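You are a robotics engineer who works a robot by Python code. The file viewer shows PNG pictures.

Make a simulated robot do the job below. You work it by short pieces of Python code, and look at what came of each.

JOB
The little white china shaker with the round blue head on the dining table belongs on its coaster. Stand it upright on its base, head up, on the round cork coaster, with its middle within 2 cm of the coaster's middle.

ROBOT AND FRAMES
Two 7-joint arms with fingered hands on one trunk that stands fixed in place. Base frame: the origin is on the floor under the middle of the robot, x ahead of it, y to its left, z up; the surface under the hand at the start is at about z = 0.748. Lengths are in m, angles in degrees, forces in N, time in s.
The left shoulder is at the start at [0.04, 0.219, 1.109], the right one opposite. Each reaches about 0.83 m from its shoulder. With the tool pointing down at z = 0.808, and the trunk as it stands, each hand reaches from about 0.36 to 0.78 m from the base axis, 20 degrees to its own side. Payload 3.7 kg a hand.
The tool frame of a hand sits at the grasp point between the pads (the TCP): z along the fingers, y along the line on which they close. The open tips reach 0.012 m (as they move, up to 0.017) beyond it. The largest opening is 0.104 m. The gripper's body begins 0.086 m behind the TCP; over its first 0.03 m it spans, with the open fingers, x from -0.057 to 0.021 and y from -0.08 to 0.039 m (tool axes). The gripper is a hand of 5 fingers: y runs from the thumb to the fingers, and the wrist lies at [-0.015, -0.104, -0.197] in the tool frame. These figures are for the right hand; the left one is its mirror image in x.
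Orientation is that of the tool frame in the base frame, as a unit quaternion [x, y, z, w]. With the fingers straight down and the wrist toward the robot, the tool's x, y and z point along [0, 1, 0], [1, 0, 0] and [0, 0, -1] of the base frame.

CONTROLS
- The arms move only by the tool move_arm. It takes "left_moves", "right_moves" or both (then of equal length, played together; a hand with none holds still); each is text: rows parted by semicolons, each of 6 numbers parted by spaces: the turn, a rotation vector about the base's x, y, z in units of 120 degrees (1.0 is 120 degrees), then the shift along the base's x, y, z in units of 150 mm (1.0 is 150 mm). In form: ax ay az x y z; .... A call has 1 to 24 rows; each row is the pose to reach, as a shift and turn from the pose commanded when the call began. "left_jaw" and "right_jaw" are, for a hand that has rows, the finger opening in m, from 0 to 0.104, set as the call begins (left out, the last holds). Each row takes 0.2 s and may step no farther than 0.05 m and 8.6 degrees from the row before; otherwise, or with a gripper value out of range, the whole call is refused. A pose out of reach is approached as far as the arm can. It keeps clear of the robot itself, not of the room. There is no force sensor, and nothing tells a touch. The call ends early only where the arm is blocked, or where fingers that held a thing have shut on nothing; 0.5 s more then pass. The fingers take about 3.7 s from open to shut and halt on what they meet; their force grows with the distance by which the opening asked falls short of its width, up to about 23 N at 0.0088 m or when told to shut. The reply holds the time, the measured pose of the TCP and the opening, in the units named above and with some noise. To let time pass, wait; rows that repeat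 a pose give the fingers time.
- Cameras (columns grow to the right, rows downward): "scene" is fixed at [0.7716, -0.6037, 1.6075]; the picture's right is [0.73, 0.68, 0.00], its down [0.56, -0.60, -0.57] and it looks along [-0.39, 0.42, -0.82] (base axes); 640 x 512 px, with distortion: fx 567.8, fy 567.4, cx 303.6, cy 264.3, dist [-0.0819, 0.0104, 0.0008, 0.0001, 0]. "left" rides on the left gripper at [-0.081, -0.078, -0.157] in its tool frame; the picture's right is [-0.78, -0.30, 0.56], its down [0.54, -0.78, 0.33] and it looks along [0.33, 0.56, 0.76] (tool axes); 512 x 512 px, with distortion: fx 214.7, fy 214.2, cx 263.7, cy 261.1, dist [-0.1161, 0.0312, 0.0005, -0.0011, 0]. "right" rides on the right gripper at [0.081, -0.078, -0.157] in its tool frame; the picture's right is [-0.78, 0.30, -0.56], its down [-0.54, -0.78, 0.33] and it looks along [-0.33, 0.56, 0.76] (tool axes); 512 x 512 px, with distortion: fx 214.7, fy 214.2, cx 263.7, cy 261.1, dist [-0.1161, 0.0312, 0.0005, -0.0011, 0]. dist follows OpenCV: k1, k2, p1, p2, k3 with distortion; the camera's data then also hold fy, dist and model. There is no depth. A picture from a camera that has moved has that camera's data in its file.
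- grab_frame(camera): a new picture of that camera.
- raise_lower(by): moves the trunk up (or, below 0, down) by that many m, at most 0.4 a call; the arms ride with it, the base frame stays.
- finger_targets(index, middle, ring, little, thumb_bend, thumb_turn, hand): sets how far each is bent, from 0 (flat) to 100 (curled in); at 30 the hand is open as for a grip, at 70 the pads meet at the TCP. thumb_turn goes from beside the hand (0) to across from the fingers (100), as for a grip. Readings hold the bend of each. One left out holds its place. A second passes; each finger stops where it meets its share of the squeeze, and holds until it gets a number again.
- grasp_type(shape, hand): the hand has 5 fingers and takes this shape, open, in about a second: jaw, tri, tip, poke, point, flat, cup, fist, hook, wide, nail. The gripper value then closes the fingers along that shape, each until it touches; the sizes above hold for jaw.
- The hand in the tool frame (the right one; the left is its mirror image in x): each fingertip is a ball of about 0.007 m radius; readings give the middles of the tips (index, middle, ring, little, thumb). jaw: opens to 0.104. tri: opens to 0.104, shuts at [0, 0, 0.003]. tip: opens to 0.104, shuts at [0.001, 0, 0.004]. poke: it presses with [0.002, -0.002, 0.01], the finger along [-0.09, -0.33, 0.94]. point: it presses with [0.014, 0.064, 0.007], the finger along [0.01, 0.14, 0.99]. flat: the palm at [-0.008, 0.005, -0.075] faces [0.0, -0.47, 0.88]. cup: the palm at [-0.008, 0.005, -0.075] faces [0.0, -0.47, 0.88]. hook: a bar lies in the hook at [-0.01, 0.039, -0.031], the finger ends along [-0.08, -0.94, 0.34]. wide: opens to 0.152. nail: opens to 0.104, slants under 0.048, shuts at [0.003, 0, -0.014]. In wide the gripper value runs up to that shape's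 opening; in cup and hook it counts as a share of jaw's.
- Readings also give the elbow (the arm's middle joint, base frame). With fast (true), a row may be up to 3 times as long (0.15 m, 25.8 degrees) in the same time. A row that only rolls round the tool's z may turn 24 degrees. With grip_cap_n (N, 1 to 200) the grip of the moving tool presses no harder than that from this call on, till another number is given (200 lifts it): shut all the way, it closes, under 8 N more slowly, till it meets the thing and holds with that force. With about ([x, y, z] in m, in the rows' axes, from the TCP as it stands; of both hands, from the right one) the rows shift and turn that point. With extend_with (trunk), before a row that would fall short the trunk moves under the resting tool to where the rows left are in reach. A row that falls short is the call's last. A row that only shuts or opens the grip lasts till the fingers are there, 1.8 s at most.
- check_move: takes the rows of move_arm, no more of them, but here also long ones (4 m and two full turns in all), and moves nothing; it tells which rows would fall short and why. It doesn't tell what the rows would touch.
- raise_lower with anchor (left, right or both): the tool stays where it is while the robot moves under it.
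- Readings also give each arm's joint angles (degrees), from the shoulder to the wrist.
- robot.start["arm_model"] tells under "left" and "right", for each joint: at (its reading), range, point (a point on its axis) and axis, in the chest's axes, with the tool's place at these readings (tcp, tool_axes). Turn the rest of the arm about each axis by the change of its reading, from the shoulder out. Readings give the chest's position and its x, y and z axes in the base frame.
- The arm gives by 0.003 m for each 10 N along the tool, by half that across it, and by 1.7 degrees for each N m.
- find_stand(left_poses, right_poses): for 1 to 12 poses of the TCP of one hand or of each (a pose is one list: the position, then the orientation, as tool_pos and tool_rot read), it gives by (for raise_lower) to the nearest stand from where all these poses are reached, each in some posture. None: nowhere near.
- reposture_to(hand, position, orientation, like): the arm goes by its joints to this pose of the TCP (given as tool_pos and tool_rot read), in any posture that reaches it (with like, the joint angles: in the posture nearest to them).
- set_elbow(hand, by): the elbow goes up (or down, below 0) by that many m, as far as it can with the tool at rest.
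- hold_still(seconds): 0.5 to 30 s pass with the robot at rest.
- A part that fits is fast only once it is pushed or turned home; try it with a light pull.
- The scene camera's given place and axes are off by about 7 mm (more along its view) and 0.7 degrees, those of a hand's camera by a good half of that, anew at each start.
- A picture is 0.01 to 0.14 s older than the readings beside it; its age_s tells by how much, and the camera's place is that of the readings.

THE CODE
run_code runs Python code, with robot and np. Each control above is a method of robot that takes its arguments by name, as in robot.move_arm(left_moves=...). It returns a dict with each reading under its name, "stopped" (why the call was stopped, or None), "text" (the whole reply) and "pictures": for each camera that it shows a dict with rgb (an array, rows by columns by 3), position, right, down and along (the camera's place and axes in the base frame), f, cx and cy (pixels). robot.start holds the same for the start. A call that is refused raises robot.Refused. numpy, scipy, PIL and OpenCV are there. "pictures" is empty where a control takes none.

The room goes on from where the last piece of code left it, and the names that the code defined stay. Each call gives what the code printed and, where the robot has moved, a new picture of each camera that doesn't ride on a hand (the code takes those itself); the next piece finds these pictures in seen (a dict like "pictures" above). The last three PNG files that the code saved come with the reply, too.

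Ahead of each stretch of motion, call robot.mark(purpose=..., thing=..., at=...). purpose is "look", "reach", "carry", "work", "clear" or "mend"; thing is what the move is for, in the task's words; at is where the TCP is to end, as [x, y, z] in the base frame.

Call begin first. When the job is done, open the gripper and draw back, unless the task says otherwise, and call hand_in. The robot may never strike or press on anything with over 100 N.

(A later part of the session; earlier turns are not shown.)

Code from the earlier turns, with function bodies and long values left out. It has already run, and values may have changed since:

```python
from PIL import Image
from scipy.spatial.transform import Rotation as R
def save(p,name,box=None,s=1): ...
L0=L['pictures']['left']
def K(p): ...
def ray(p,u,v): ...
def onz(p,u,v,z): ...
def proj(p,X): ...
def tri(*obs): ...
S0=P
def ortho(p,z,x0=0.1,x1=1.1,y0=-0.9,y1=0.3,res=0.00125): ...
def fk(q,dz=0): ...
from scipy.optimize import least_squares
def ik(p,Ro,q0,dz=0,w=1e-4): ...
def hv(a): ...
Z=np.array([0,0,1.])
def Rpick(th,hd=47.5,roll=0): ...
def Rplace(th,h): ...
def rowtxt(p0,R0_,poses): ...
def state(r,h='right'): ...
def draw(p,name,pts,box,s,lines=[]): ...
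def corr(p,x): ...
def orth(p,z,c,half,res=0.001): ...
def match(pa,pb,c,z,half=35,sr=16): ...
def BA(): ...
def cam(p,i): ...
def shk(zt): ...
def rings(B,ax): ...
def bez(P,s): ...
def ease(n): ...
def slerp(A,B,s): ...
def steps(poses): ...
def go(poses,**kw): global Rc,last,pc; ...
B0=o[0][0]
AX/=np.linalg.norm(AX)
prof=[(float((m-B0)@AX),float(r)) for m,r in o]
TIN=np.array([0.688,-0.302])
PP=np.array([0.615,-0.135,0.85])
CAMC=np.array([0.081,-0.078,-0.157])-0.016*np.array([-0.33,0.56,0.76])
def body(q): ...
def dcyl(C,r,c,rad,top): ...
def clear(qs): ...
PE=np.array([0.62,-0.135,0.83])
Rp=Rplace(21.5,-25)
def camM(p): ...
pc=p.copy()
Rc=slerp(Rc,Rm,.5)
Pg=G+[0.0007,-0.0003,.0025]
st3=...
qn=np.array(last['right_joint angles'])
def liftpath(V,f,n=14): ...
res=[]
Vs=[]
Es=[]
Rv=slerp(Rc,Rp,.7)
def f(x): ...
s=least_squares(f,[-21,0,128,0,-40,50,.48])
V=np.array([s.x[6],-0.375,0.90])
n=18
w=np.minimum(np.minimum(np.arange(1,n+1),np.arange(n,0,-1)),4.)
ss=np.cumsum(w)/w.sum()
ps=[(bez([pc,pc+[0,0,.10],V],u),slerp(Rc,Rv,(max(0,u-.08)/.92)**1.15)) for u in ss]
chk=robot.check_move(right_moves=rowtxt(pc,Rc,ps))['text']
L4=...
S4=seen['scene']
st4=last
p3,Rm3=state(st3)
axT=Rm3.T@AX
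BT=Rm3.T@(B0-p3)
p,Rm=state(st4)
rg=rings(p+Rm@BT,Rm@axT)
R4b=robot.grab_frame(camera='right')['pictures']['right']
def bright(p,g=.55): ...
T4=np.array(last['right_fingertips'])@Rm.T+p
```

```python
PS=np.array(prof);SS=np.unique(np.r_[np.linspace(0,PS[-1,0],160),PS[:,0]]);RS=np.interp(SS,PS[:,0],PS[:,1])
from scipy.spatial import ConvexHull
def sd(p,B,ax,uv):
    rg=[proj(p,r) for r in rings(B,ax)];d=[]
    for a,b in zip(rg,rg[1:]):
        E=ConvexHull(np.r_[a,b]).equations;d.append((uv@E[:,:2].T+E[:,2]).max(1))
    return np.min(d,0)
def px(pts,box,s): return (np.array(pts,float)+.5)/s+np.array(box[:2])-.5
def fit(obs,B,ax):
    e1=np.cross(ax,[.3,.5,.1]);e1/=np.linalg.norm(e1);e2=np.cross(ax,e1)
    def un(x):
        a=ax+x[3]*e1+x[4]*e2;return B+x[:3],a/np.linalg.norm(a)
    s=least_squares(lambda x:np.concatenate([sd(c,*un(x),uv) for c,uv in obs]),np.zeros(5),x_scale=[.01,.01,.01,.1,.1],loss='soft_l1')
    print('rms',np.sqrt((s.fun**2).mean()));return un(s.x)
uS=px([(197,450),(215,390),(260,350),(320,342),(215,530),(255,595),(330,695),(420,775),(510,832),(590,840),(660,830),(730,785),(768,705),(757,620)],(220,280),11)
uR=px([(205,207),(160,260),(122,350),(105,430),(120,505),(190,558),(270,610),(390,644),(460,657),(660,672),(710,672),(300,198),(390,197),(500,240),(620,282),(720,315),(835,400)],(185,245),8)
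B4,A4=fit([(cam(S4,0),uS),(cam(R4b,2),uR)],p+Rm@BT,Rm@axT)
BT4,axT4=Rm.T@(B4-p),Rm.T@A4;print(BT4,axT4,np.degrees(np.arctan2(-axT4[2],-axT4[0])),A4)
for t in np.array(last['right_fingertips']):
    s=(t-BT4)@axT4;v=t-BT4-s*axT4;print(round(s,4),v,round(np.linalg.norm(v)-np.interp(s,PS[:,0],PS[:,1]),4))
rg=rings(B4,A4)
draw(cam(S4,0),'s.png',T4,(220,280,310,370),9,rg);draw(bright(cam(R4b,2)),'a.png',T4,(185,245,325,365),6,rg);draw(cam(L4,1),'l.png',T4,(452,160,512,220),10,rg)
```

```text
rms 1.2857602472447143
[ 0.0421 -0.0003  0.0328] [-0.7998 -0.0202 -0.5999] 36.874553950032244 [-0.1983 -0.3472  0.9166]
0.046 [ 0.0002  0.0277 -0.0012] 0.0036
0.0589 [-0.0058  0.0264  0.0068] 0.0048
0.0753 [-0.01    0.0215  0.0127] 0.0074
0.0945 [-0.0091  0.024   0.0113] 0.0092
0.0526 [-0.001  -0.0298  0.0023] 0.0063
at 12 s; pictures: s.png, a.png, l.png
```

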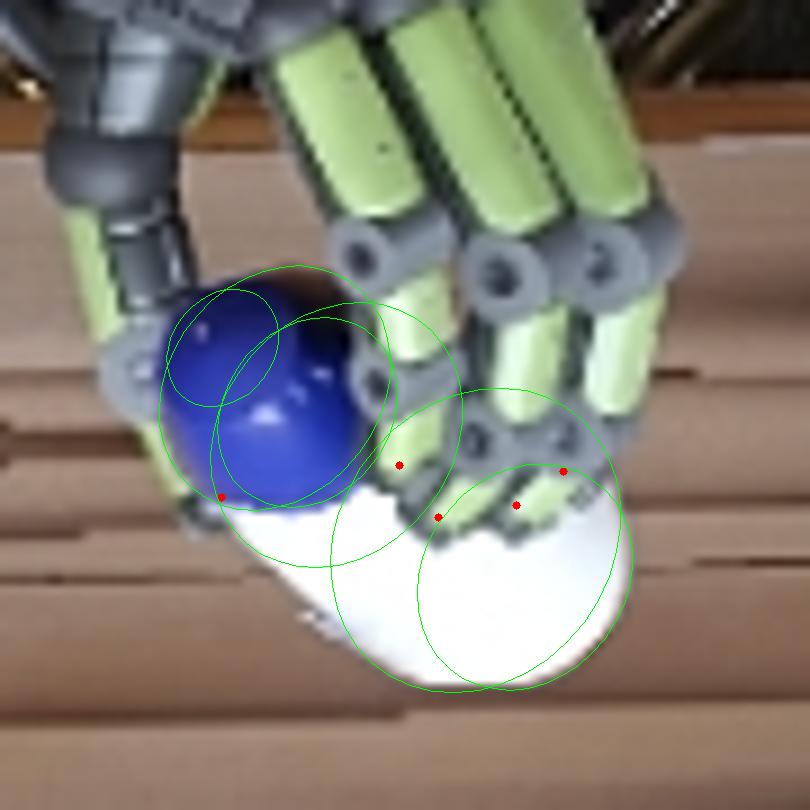

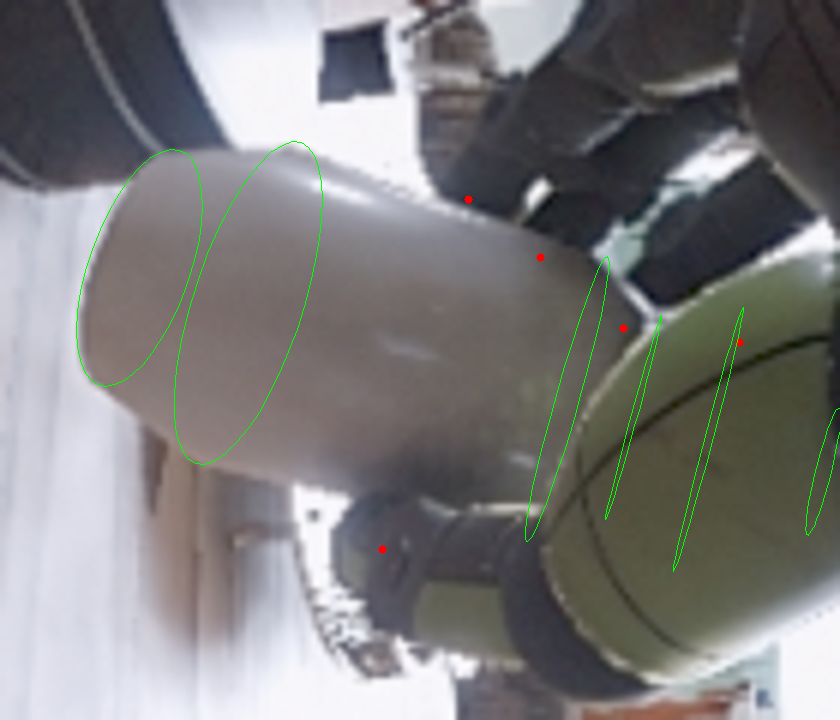

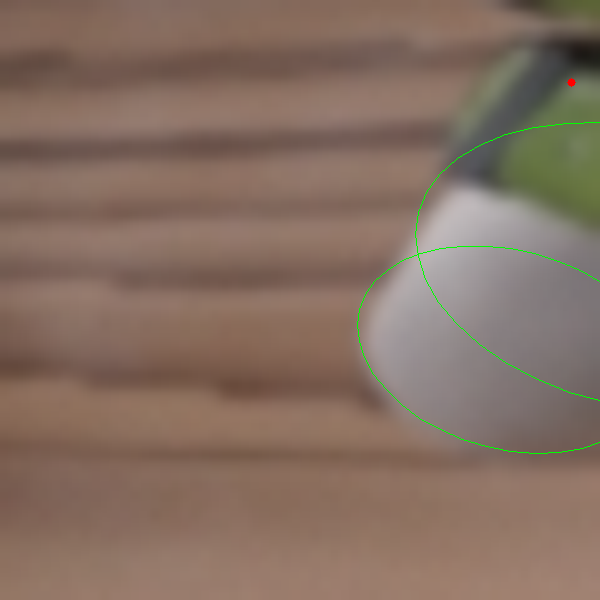

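```python
robot.mark(purpose='carry',thing='white china shaker',at=[0.622,-0.135,0.805])
last=robot.set_elbow(hand='right',by=-0.26)
print({k:v for k,v in last.items() if k.startswith('right') or k in('stopped','clock','chest position')})
R5=robot.grab_frame(camera='right')['pictures']['right']
p,Rm=state(last);print(p-pc,np.degrees(R.from_matrix(Rm@Rc.T).as_rotvec()))
draw(bright(cam(R5,2)),'a.png',[],(185,245,325,365),6,rings(p+Rm@BT4,Rm@axT4))
for h in(-15,-25,-35):
    Rp=Rplace(37,h);print(h,robot.check_move(right_moves=rowtxt(pc,Rc,[(PP,Rp),(PP-[0,0,.05],Rp)]))['text'].split('\n')[0][:150])
```

```text
{'stopped': None, 'clock': 13.8, 'right_tool_pos': [0.4699, -0.3746, 0.9], 'right_tool_rot': [0.476, 0.784, -0.019, 0.399], 'right_grip_width': 0.0386, 'right_shape': 'jaw', 'right_bend': [55.0, 56.0, 60.0, 60.0, 54.0, 100.0], 'right_fingertips': [[0.0055, 0.0265, 0.0039], [-0.0108, 0.0249, 0.0042], [-0.0282, 0.0197, 0.0002], [-0.0426, 0.0218, -0.0126], [-0.0004, -0.0303, 0.0028]], 'right_joint angles': [-29.7, 91.2, 5.3, 130.6, -7.7, -41.0, 53.9], 'right_elbow': [0.0623, -0.5367, 1.1053], 'right hand out of reach, approached as far as the arm can': 'row 1', 'chest position': [0.0012, -0.0022, 1.1109]}
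[-0.0014  0.0004  0.    ] [ 0.2987  0.1992 -0.1421]
-15 right hand would fall short: row 1, 2 (row 1: joint 1, 2 at its end (1 is at the shoulder); short by 0.048 m and 7.0 degrees; another posture of the a
-25 right hand would fall short: row 1, 2 (row 1: joint 1, 2 at its end (1 is at the shoulder); short by 0.066 m and 8.0 degrees; another posture of the a
-35 right hand would fall short: row 1, 2 (row 1: joint 1, 2 at its end (1 is at the shoulder); short by 0.084 m and 9.0 degrees; another posture of the a
at 14 s; pictures: scene, a.png
```

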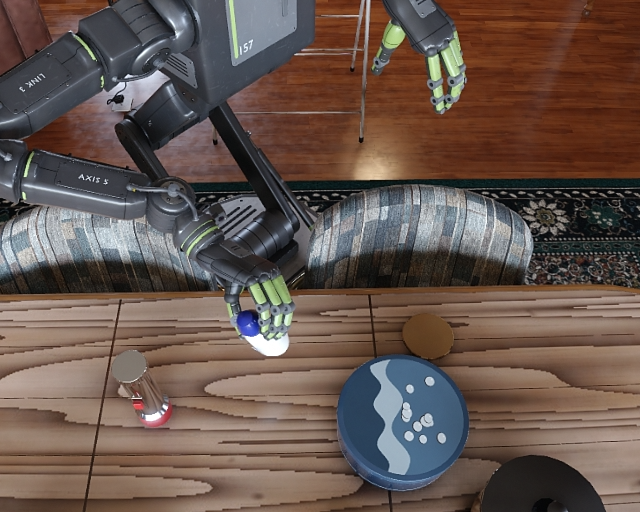

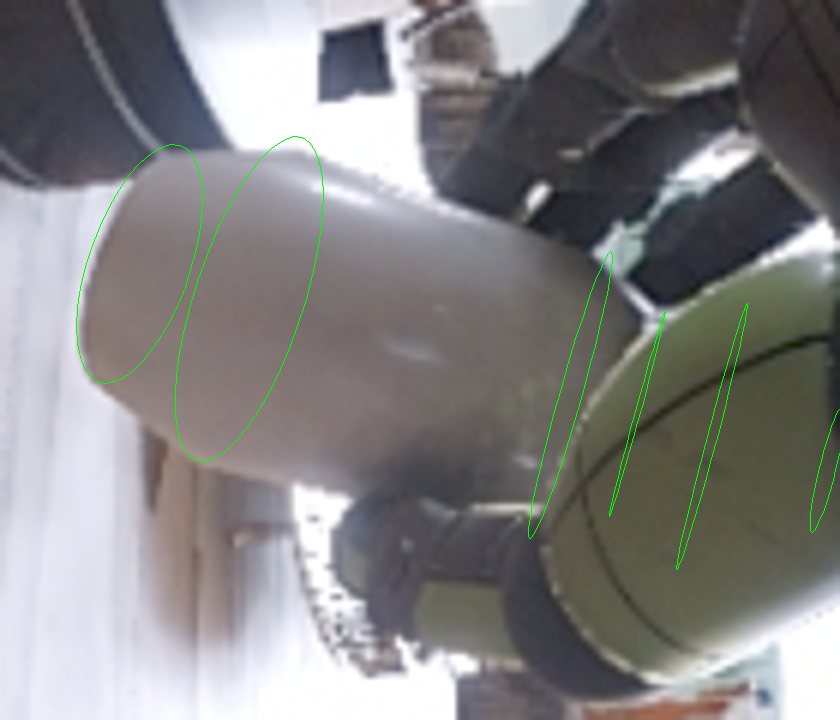

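```python
BT,axT=BT4,axT4;qn=np.array(last['right_joint angles'])
def upright(h,axT):
    A=Rplace(np.degrees(np.arctan2(-axT[2],-axT[0])),h);a=A@axT;v=np.cross(a,Z)
    return R.from_rotvec(v/np.linalg.norm(v)*np.arcsin(np.linalg.norm(v))).as_matrix()@A
for h in(-25,-35):
  Rp=upright(h,axT)
  for E in([0.52,-0.25,0.90],[0.53,-0.22,0.90],[0.55,-0.19,0.89],[0.57,-0.17,0.90],[0.6,-0.14,0.90],[0.53,-0.2,0.87]):
    for like in([45,50,-55,120,10,-50,0],):
        qp,e=ik(np.array(E),Rp,like);c,T=clear([qn+(qp-qn)*s for s in np.linspace(0,1,21)])
        q=qp
        for s in np.linspace(0,1,8):q,e2=ik(np.array(E)+s*(np.array([.622,-.135,.805])-E),Rp,q)
        print(h,E,qp.round(),c,'zmin',T[:,2].min().round(3),'ymin',T[:,1].min().round(3),'mid',T[10],q.round())
```

```text
-25 [0.52, -0.25, 0.9] [ 48.  67. -58. 125.  29. -47. -14.] [0.109 0.059 0.068 0.195] zmin 0.881 ymin -0.386 mid [ 0.4821 -0.363   0.8816] [ 49.  35. -64.  95.  14. -45. -15.]
-25 [0.53, -0.22, 0.9] [ 50.  60. -59. 124.  27. -52. -13.] [0.106 0.053 0.062 0.167] zmin 0.875 ymin -0.39 mid [ 0.4858 -0.3604  0.8759] [ 49.  35. -65.  95.  14. -45. -14.]
-25 [0.55, -0.19, 0.89] [ 51.  53. -61. 119.  24. -55. -13.] [0.101 0.04  0.047 0.142] zmin 0.859 ymin -0.396 mid [ 0.4925 -0.3615  0.8618] [ 49.  35. -65.  95.  14. -45. -14.]
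-25 [0.57, -0.17, 0.9] [ 54.  47. -61. 115.  25. -57. -15.] [0.097 0.027 0.044 0.121] zmin 0.856 ymin -0.402 mid [ 0.5014 -0.3641  0.8582] [ 49.  35. -65.  95.  14. -45. -14.]
-25 [0.6, -0.14, 0.9] [ 57.  40. -62. 108.  25. -58. -16.] [0.091 0.01  0.03  0.098] zmin 0.841 ymin -0.412 mid [ 0.5135 -0.3683  0.8441] [ 49.  35. -65.  95.  14. -45. -14.]
-25 [0.53, -0.2, 0.87] [ 47.  56. -61. 122.  20. -53. -11.] [0.104 0.055 0.04  0.16 ] zmin 0.852 ymin -0.391 mid [ 0.4832 -0.3577  0.8576] [ 49.  35. -65.  95.  14. -45. -14.]
-35 [0.52, -0.25, 0.9] [ 47.  61. -56. 127.  21. -61.  -5.] [0.103 0.058 0.067 0.167] zmin 0.879 ymin -0.393 mid [ 0.4808 -0.3721  0.8811] [ 49.  30. -64.  94.   5. -56.  -5.]
-35 [0.53, -0.22, 0.9] [ 49.  54. -57. 125.  19. -66.  -6.] [0.1   0.052 0.059 0.138] zmin 0.871 ymin -0.397 mid [ 0.4841 -0.3699  0.8733] [ 49.  30. -64.  94.   5. -56.  -5.]
-35 [0.55, -0.19, 0.89] [ 50.  46. -59. 120.  16. -68.  -6.] [0.095 0.039 0.042 0.114] zmin 0.854 ymin -0.405 mid [ 0.4907 -0.3715  0.8578] [ 49.  30. -64.  94.   5. -56.  -5.]
-35 [0.57, -0.17, 0.9] [ 53.  41. -60. 115.  17. -69.  -8.] [0.091 0.025 0.038 0.093] zmin 0.85 ymin -0.411 mid [ 0.4996 -0.374   0.8534] [ 49.  30. -65.  94.   5. -56.  -5.]
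-35 [0.6, -0.14, 0.9] [ 56.  34. -61. 107.  16. -69.  -9.] [0.085 0.007 0.023 0.074] zmin 0.835 ymin -0.421 mid [ 0.5117 -0.3785  0.8385] [ 49.  30. -65.  94.   5. -56.  -5.]
-35 [0.53, -0.2, 0.87] [ 45.  50. -60. 123.  12. -66.  -4.] [0.098 0.052 0.035 0.132] zmin 0.847 ymin -0.399 mid [ 0.4812 -0.3678  0.8538] [ 49.  30. -64.  94.   5. -56.  -5.]
at 14 s; pictures: none, as the robot has not moved
```

```python
Rp=upright(-25,axT);E=np.array([0.535,-0.21,0.895])
qp,e=ik(E,Rp,[50,58,-59,123,26,-52,-13])
robot.mark(purpose='carry',thing='white china shaker',at=[0.622,-0.135,0.805])
last=robot.reposture_to(hand='right',position=E.tolist(),orientation=R.from_matrix(Rp).as_quat().tolist(),like=qp.round(1).tolist())
print({k:v for k,v in last.items() if k.startswith('right') or k in('stopped','clock','chest position')})
pc,Rc=E,Rp;st6=last
R6=robot.grab_frame(camera='right')['pictures']['right'];L6=robot.grab_frame(camera='left')['pictures']['left'];S6=robot.grab_frame(camera='scene')['pictures']['scene']
p,Rm=state(last);print(p-pc,np.degrees(R.from_matrix(Rm@Rc.T).as_rotvec()))
rg=rings(p+Rm@BT,Rm@axT)
def boxat(c,X,h):
    u=proj(c,X)[0].round().astype(int);return (int(u[0]-h),int(u[1]-h),int(u[0]+h),int(u[1]+h))
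bS=boxat(cam(S6,0),p,50);bL=boxat(cam(L6,1),p,50);print(bS,bL)
draw(bright(cam(R6,2)),'a.png',[],(185,245,325,365),7,rg);draw(cam(S6,0),'s.png',[],bS,10,rg);draw(cam(L6,1),'l.png',[],bL,10,rg)
```

```text
{'stopped': None, 'clock': 16.9, 'right_tool_pos': [0.5355, -0.2101, 0.8935], 'right_tool_rot': [0.19, 0.875, -0.107, 0.433], 'right_grip_width': 0.039, 'right_shape': 'jaw', 'right_bend': [55.0, 56.0, 60.0, 60.0, 55.0, 100.0], 'right_fingertips': [[0.0055, 0.0265, 0.0039], [-0.0108, 0.0244, 0.0045], [-0.0282, 0.0197, 0.0002], [-0.0426, 0.0218, -0.0126], [-0.0004, -0.0303, 0.0028]], 'right_joint angles': [49.9, 57.3, -59.3, 122.9, 25.6, -53.8, -13.2], 'right_elbow': [0.1883, -0.4769, 0.9933], 'chest position': [0.0024, -0.0014, 1.1098]}
[ 0.0005 -0.0001 -0.0015] [-0.0518  0.2203 -0.1538]
(320, 239, 420, 339) (345, 162, 445, 262)
at 17 s; pictures: scene, a.png, s.png, l.png
```

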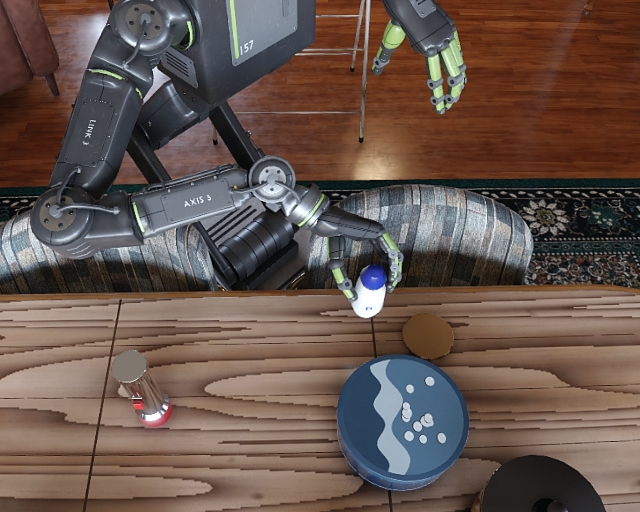

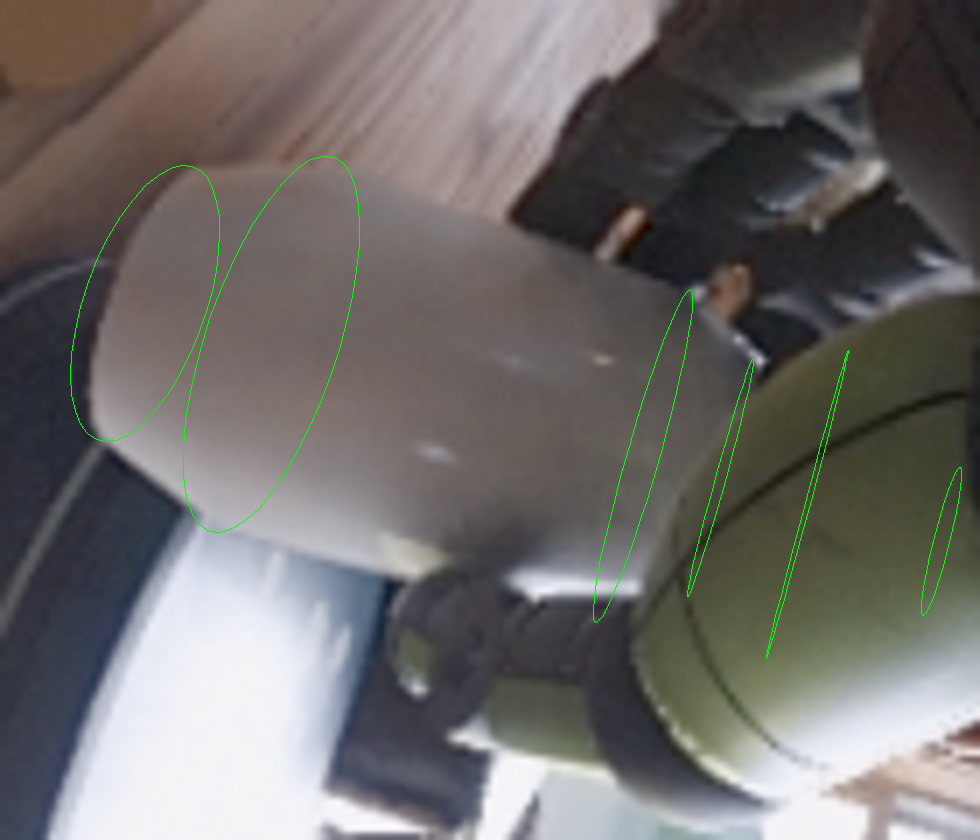

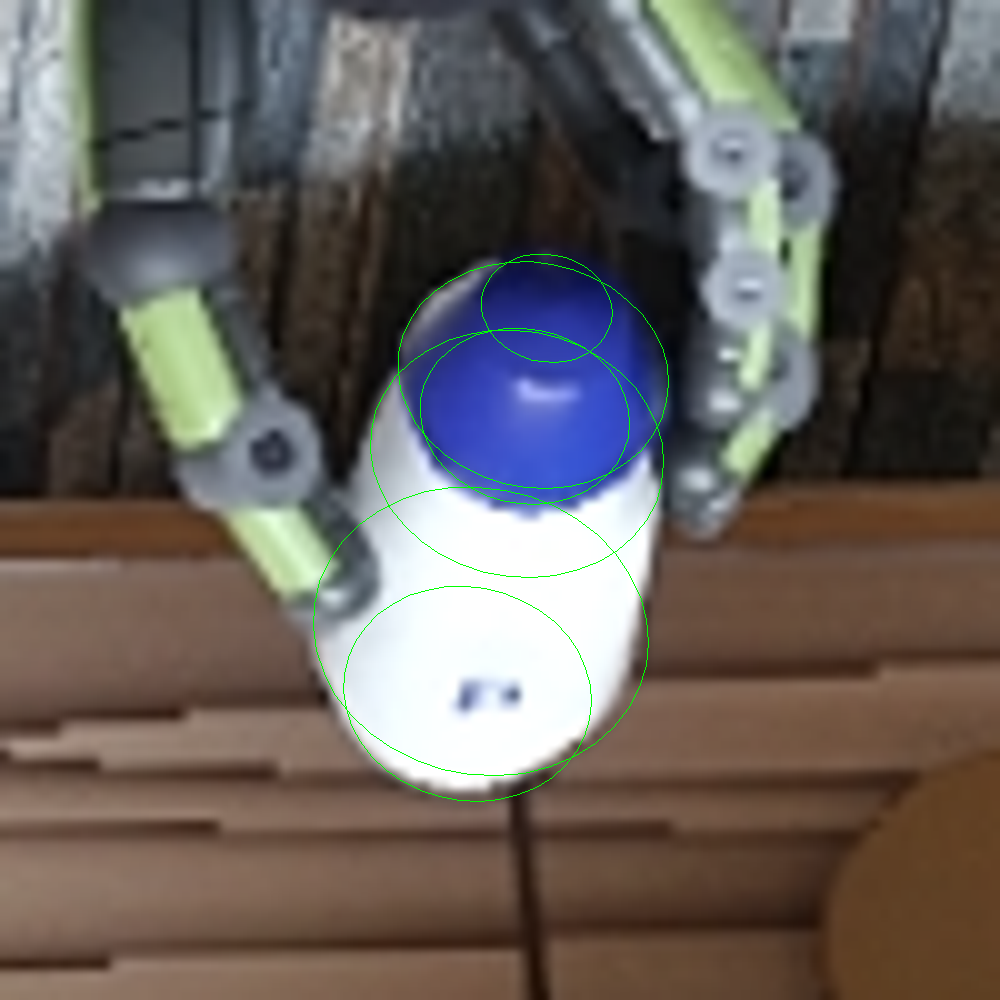

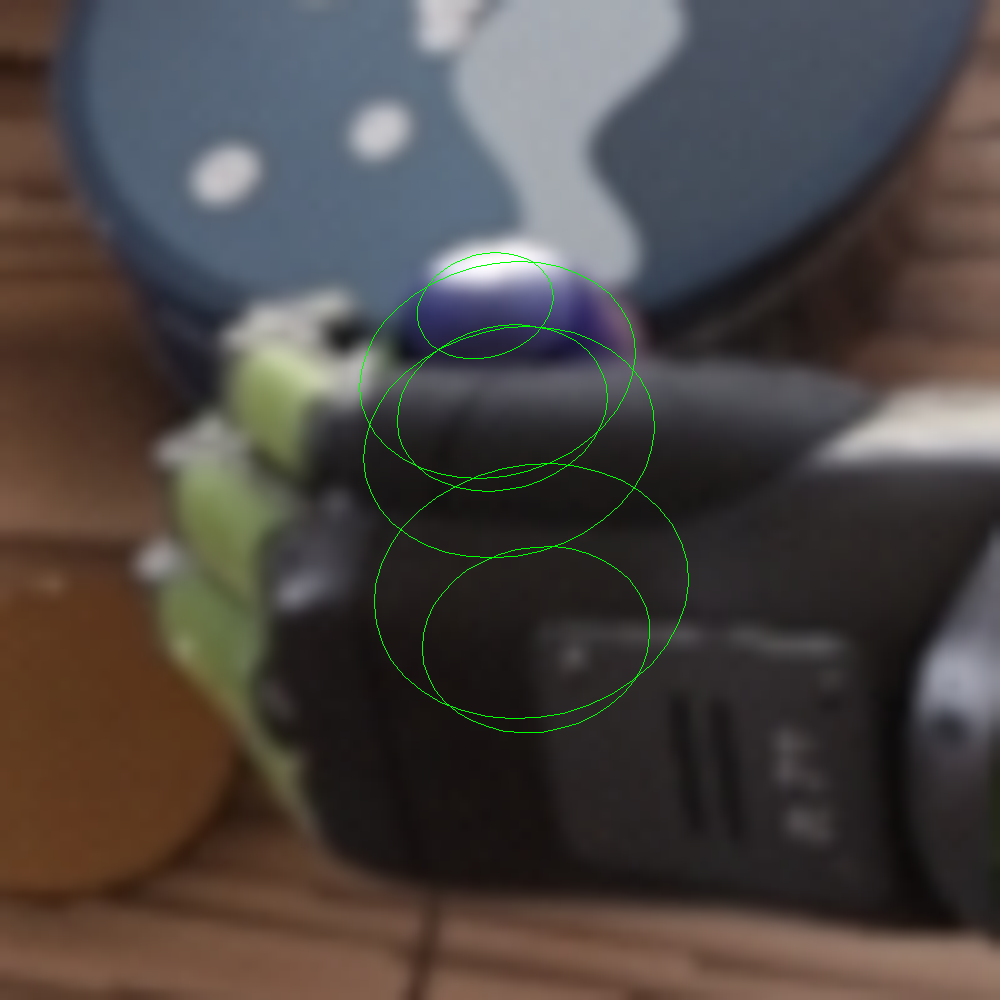

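```python
uS=px([(400,350),(430,298),(480,265),(545,250),(630,290),(668,380),(372,430),(350,500),(312,650),(335,715),(390,772),(460,793),(530,780),(585,735),(630,675),(652,580),(662,500)],bS,10)
uR=px([(180,170),(140,222),(112,285),(93,360),(93,420),(106,442),(150,480),(205,525),(300,554),(380,574),(540,593),(620,595),(250,165),(440,200),(510,222),(580,250),(670,284),(740,338)],(185,245),7)
uL=px([(440,258),(500,240),(560,252),(610,285),(642,330)],bL,10)
B6,A6=fit([(cam(S6,0),uS),(cam(R6,2),uR),(cam(L6,1),uL)],p+Rm@BT,Rm@axT)
print(B6,A6,Rm.T@(B6-p),Rm.T@A6)
rg=rings(B6,A6)
CO=np.array([0.6219,-0.1345]);t=np.linspace(0,2*np.pi,60)
def circ(z,r=.0445,c=CO): return np.stack([c[0]+r*np.cos(t),c[1]+r*np.sin(t),np.full(60,z)],1)
draw(bright(cam(R6,2)),'a.png',[],(185,245,325,365),7,rg)
bb=boxat(cam(R6,2),np.r_[CO,.75],45);print(bb)
draw(bright(cam(R6,2)),'b.png',[],bb,11,[circ(.753)]);save(bright(R6),'c.png',s=2)
```

```text
rms 0.6720448233594483
[ 0.5348 -0.2117  0.8426] [ 0.0211 -0.0062  0.9998] [ 0.0406 -0.0006  0.0308] [-0.8109 -0.0193 -0.5849]
(149, 182, 239, 272)
at 17 s; pictures: a.png, b.png, c.png
```

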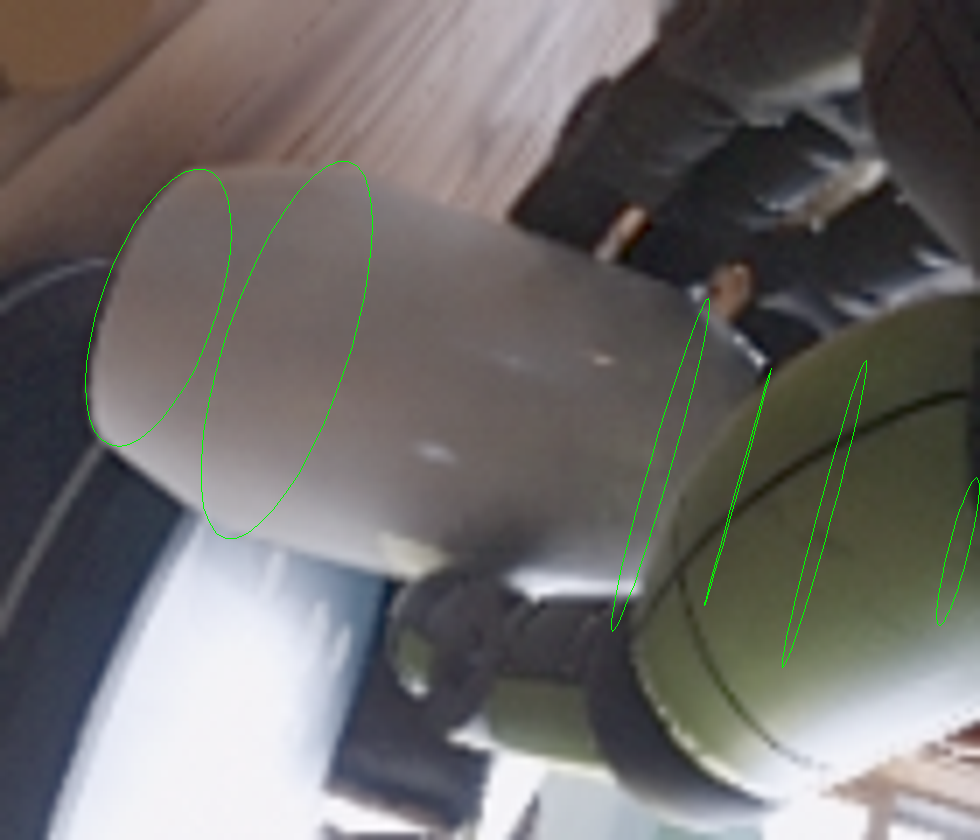

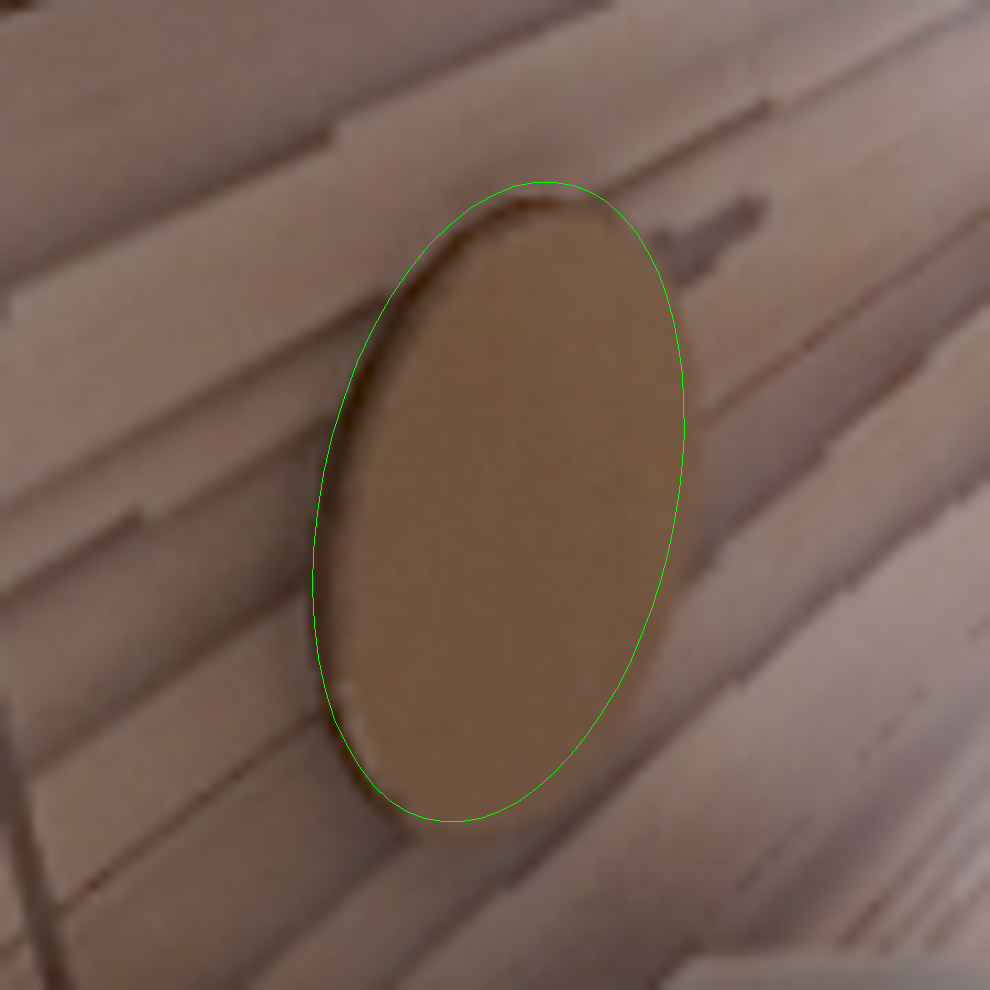

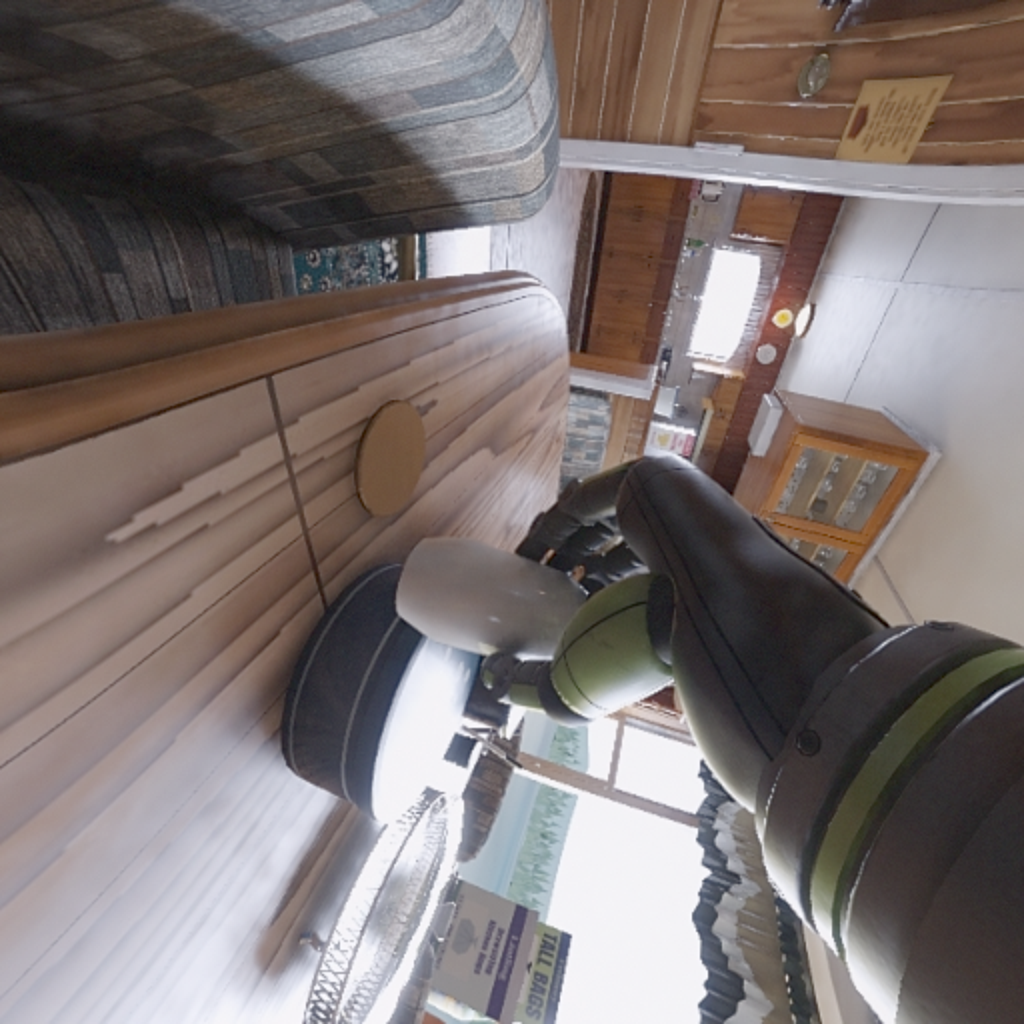

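```python
BT,axT=Rm.T@(B6-p),Rm.T@A6
print('coaster',tri((cam(S0,0),428,335.8),(cam(R6,2),149+524/11-.5,182+527/11-.5)))
for z in(.80,.85,.88):print(z,[onz(cam(L0,1),u/2,v/2,z)[:2] for u,v in[(860,665),(845,651),(790,655),(735,658),(680,635),(855,695)]])
print('chair far top',tri((cam(L0,1),258,282),(cam(R6,2),273,100)))
ln=[]
for h in(-25,-10,-5):
    Rp=upright(h,axT);Pp=np.r_[CO,.753]-Rp@BT
    q,e=ik(Pp,Rp,last['right_joint angles']);c=Pp+Rp@CAMC
    th=Pp+Rp@np.array([0,-.05,-.01])
    print(h,q.round(),e.round(3),'cam',c,clear([q])[0],'thumb-tin',np.linalg.norm(th[:2]-TIN)-.097-.008)
    ln.append(circ(c[2],.025,c))
draw(cam(L0,1),'a.png',[],(300,180,512,392),4,ln)
```

```text
coaster (array([ 0.6229, -0.1365,  0.754 ]), [0.0001, 0.0001])
0.8 [array([ 0.3504, -0.1494]), array([ 0.3655, -0.1458]), array([ 0.3824, -0.1041]), array([ 0.4014, -0.059 ]), array([ 0.4453, -0.0214]), array([ 0.3312, -0.1324])]
0.85 [array([ 0.3498, -0.145 ]), array([ 0.3632, -0.1417]), array([ 0.3782, -0.1046]), array([ 0.3952, -0.0643]), array([ 0.4343, -0.0308]), array([ 0.3326, -0.1297])]
0.88 [array([ 0.3494, -0.1423]), array([ 0.3618, -0.1393]), array([ 0.3757, -0.1048]), array([ 0.3914, -0.0675]), array([ 0.4277, -0.0365]), array([ 0.3334, -0.1281])]
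chair far top (array([0.6301, 0.1331, 0.799 ]), [0.0013, 0.0013])
-25 [ 48.  34. -65.  95.  12. -45. -14.] 0.0 cam [ 0.4149 -0.1315  0.8346] [ 0.136  0.051 -0.007  0.148] thumb-tin 0.05408519130722209
-10 [ 55.  41. -72.  93.  32. -28. -31.] 0.0 cam [ 0.4212 -0.1852  0.8346] [ 0.12   0.044 -0.007  0.177] thumb-tin 0.042546404165641906
-5 [ 60.  43. -79.  91.  43. -21. -39.] 0.0 cam [ 0.4264 -0.2025  0.8346] [ 0.118  0.043 -0.007  0.187] thumb-tin 0.0391466547880163
at 17 s; pictures: a.png
```

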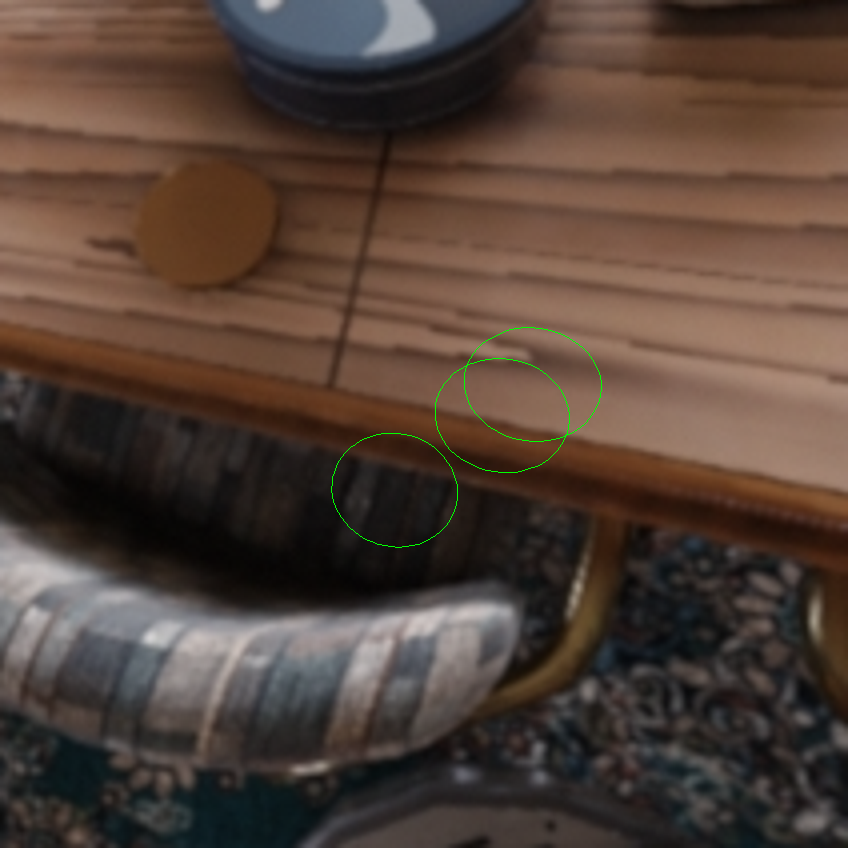

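```python
CO=np.array([0.6226,-0.136]);ZC=0.7535
Rp=upright(-12,axT);Pp=np.r_[CO,ZC]-Rp@BT
end=Pp+[0,0,.009]
ps=[(bez([pc,end+[-.012,-.005,.07],end],s),slerp(Rc,Rp,min(1,s*1.15))) for s in ease(9)]
chk=robot.check_move(right_moves=rowtxt(pc,Rc,ps+[(Pp,Rp)]))['text'];print(steps(ps),chk)
if chk.startswith('every'):
    robot.mark(purpose='carry',thing='white china shaker',at=Pp.tolist())
    go(ps);st7=last
    R7=robot.grab_frame(camera='right')['pictures']['right'];L7=robot.grab_frame(camera='left')['pictures']['left'];S7=robot.grab_frame(camera='scene')['pictures']['scene']
    p,Rm=state(last);print('base',p+Rm@BT,Rm@axT);rg=rings(p+Rm@BT,Rm@axT)+[circ(ZC,c=CO)]
    bS=boxat(cam(S7,0),p,50);bL=boxat(cam(L7,1),p,50);print(bS,bL)
    draw(bright(cam(R7,2)),'a.png',[],(165,230,315,360),7,rg);draw(cam(S7,0),'s.png',[],bS,9,rg);draw(cam(L7,1),'l.png',[],bL,8,rg)
```

```text
(np.float64(0.024854220616255494), np.float64(2.4938099779064293)) every row is in reach
right fingertips at the last pose, as now bent (base frame): [[0.627, -0.108, 0.797], [0.637, -0.112, 0.81], [0.642, -0.118, 0.827], [0.642, -0.115, 0.846], [0.618, -0.164, 0.803]]
{'stopped': None, 'clock': 19.2, 'right_tool_pos': [0.6215, -0.1348, 0.8143], 'right_tool_rot': [0.088, 0.887, -0.056, 0.45], 'right_grip_width': 0.0383, 'right_shape': 'jaw', 'right_bend': [55.0, 56.0, 60.0, 61.0, 54.0, 100.0], 'right_fingertips': [[0.0055, 0.0265, 0.0039], [-0.0108, 0.025, 0.0042], [-0.0283, 0.0209, -0.0001], [-0.0429, 0.0208, -0.0122], [-0.0003, -0.0311, 0.003]], 'right_joint angles': [52.5, 40.5, -67.7, 94.6, 30.9, -32.2, -31.2], 'right_elbow': [0.245, -0.4119, 0.9595], "right joints allow a turn about the tool's z of": [70.0, -210.0], 'chest position': [0.0028, -0.0011, 1.1098]}
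err [-0.0003 -0.0006  0.0009] [0.0106 0.2788 0.0759]
base [ 0.6221 -0.1366  0.7634] [ 0.0049 -0.0002  1.    ]
(385, 268, 485, 368) (294, 174, 394, 274)
at 19 s; pictures: scene, a.png, s.png, l.png
```

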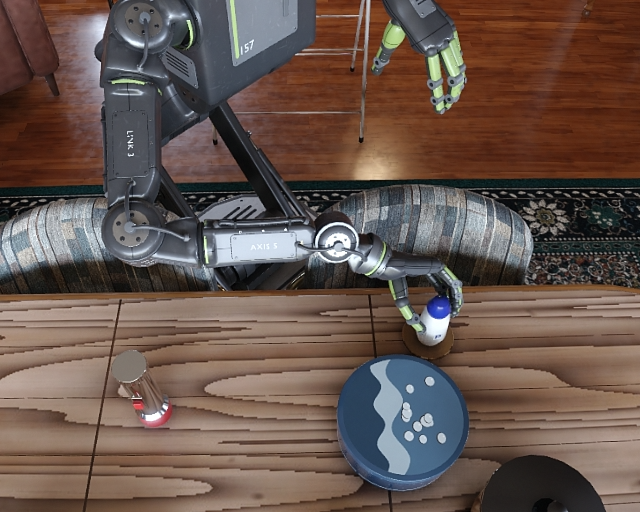

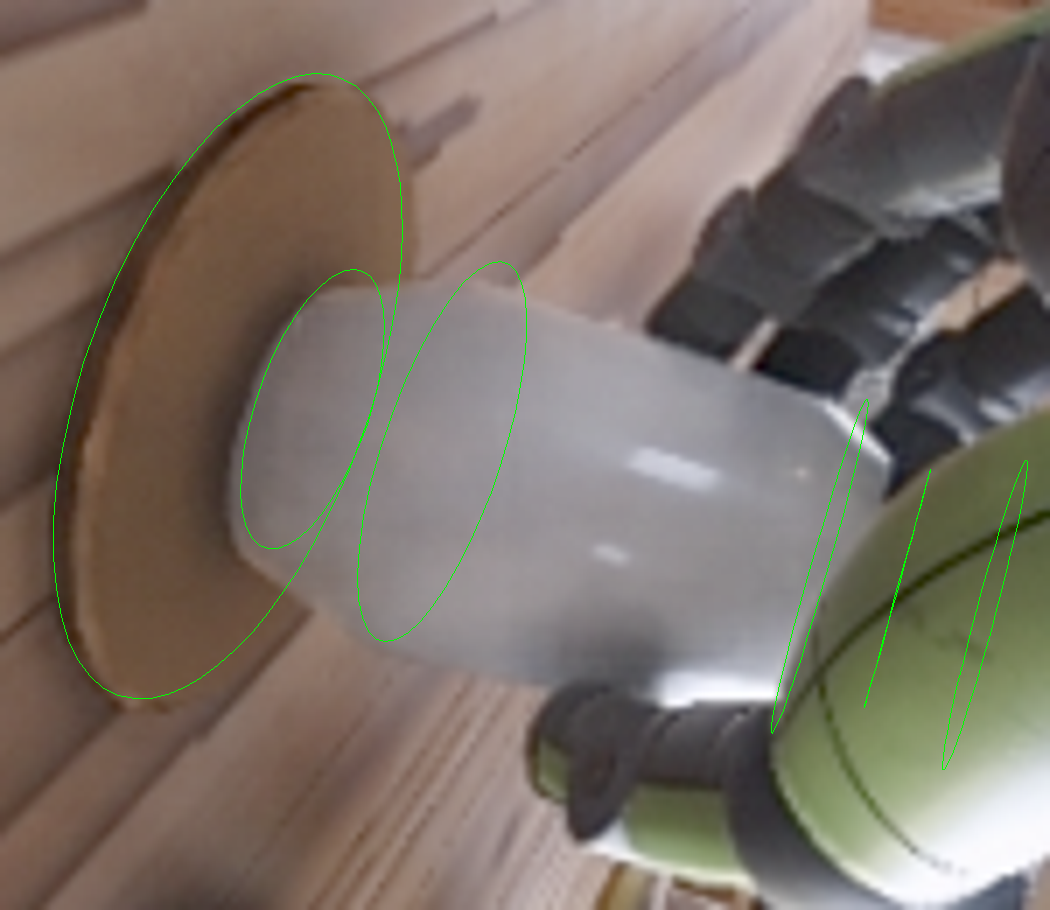

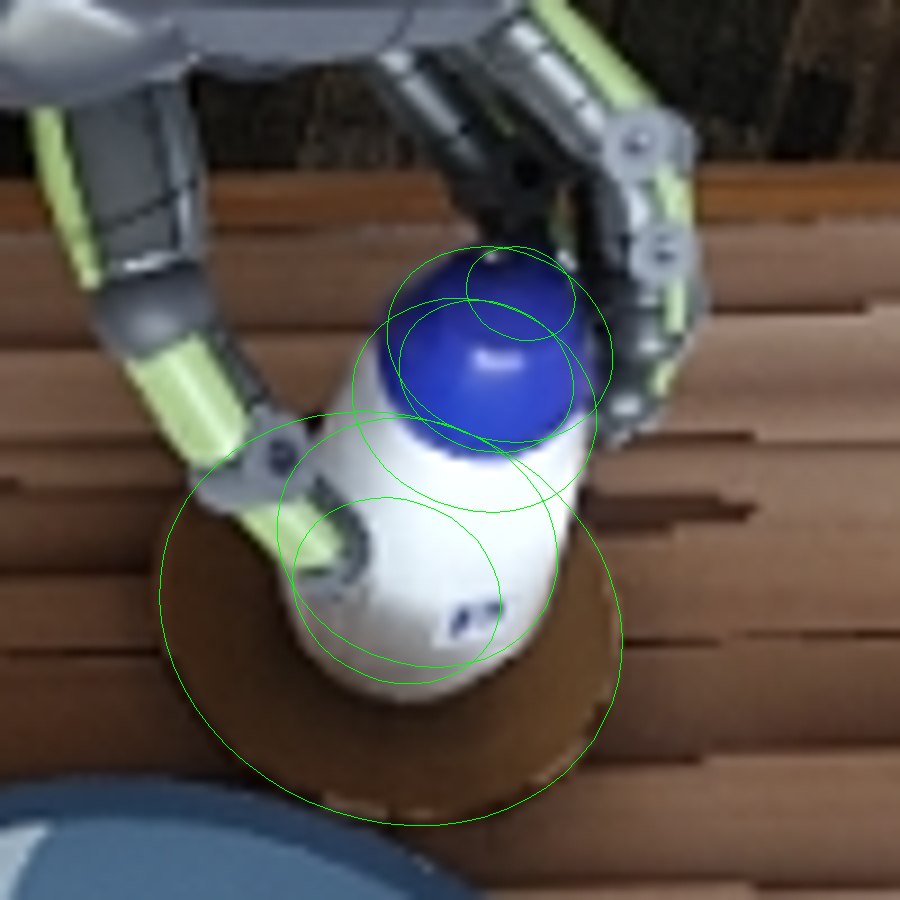

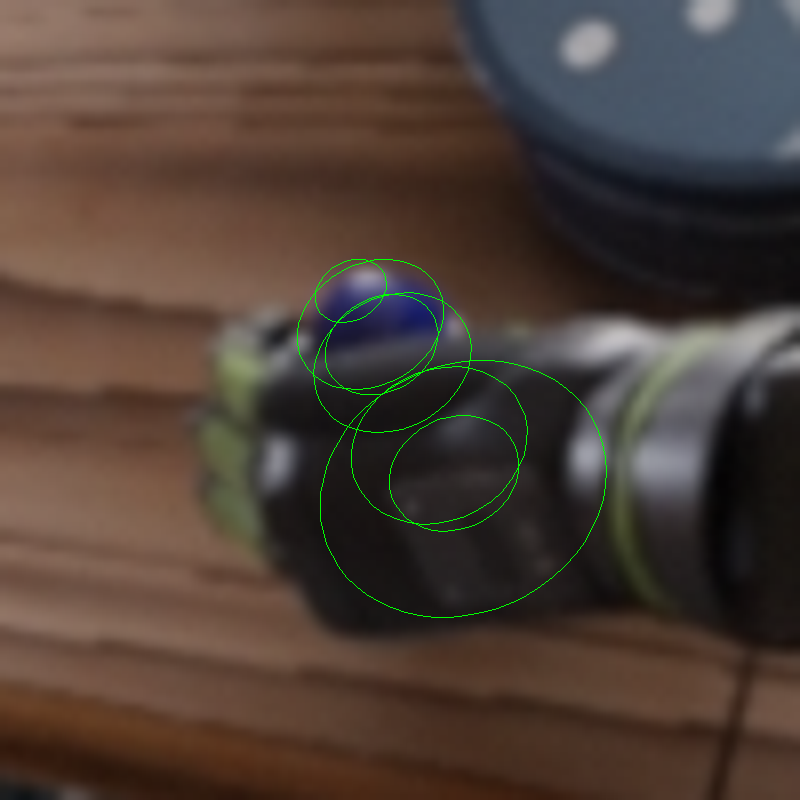

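```python
uS=px([(378,330),(405,285),(445,258),(500,250),(570,280),(355,375),(325,430),(283,590),(305,652),(350,690),(410,703),(470,690),(520,650),(552,595),(572,520),(588,440)],bS,9)
uR=px([(310,295),(270,345),(242,415),(227,490),(240,558),(300,603),(355,646),(450,672),(530,686),(680,702),(770,703),(400,284),(480,278),(560,303),(640,330),(735,365),(830,398),(875,440)],(165,230),7)
uL=px([(345,275),(385,265),(425,282),(455,310)],bL,8)
B7,A7=fit([(cam(S7,0),uS),(cam(R7,2),uR),(cam(L7,1),uL)],p+Rm@BT,Rm@axT);print(B7,A7)
cS=px([(160,550),(160,630),(200,720),(270,780),(350,813),(440,820),(530,795),(595,735),(622,650),(605,565)],bS,9)
cR=px([(330,84),(385,115),(415,190),(417,250),(280,645),(220,693),(160,712),(105,680),(78,580),(85,460),(130,320),(195,190),(270,107)],(165,230),7)
def cf(x):
    return np.concatenate([[np.linalg.norm(onz(c,u,v,x[2])[:2]-x[:2])-x[3] for u,v in uv] for c,uv in((cam(S7,0),cS),(cam(R7,2),cR))])*1000
s=least_squares(cf,[.62,-.135,.753,.044]);print(s.x,np.abs(s.fun).max(),'gap',B7-s.x[:3]);C7=s.x[:3]
```

```text
rms 0.5663190336658473
[ 0.6245 -0.1397  0.7615] [-0.0218  0.0383  0.999 ]
[ 0.6225 -0.1375  0.7572  0.0446] 2.0147862445243985 gap [ 0.002  -0.0022  0.0043]
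at 19 s; pictures: none, as the robot has not moved
```

```python
dR=R.from_rotvec(np.cross(A7,Z)*.8).as_matrix()
arm=p-B7
end=pc+(dR@arm-arm)+[-.001,.001,-.0068];Re=dR@Rc
robot.mark(purpose='carry',thing='white china shaker',at=end.tolist())
go([(pc+(end-pc)*s,slerp(Rc,Re,min(1,s*1.3))) for s in(.45,.8,1)])
R8=robot.grab_frame(camera='right')['pictures']['right'];S8=robot.grab_frame(camera='scene')['pictures']['scene']
a=np.concatenate([bright(x)['rgb'][230:360,165:315] for x in(R7,R8)],0).astype('uint8')
Image.fromarray(a).resize((750,1300),Image.BICUBIC).save('a.png');save(S8,'s.png',bS,9)
```

```text
{'stopped': None, 'clock': 20.3, 'right_tool_pos': [0.6222, -0.1348, 0.8095], 'right_tool_rot': [0.095, 0.89, -0.044, 0.444], 'right_grip_width': 0.0387, 'right_shape': 'jaw', 'right_bend': [55.0, 56.0, 60.0, 61.0, 54.0, 100.0], 'right_fingertips': [[0.0055, 0.0265, 0.0039], [-0.0108, 0.025, 0.0042], [-0.0283, 0.0209, -0.0001], [-0.0429, 0.0208, -0.0122], [-0.0004, -0.0311, 0.0033]], 'right_joint angles': [52.2, 40.6, -67.9, 93.4, 32.4, -30.4, -31.4], 'right_elbow': [0.2423, -0.4099, 0.9576], "right joints allow a turn about the tool's z of": [70.0, -210.0], 'chest position': [0.0024, -0.0009, 1.1098]}
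err [0.0005 0.     0.0027] [-0.0855 -0.1225 -0.0222]
at 20 s; pictures: scene, a.png, s.png
```

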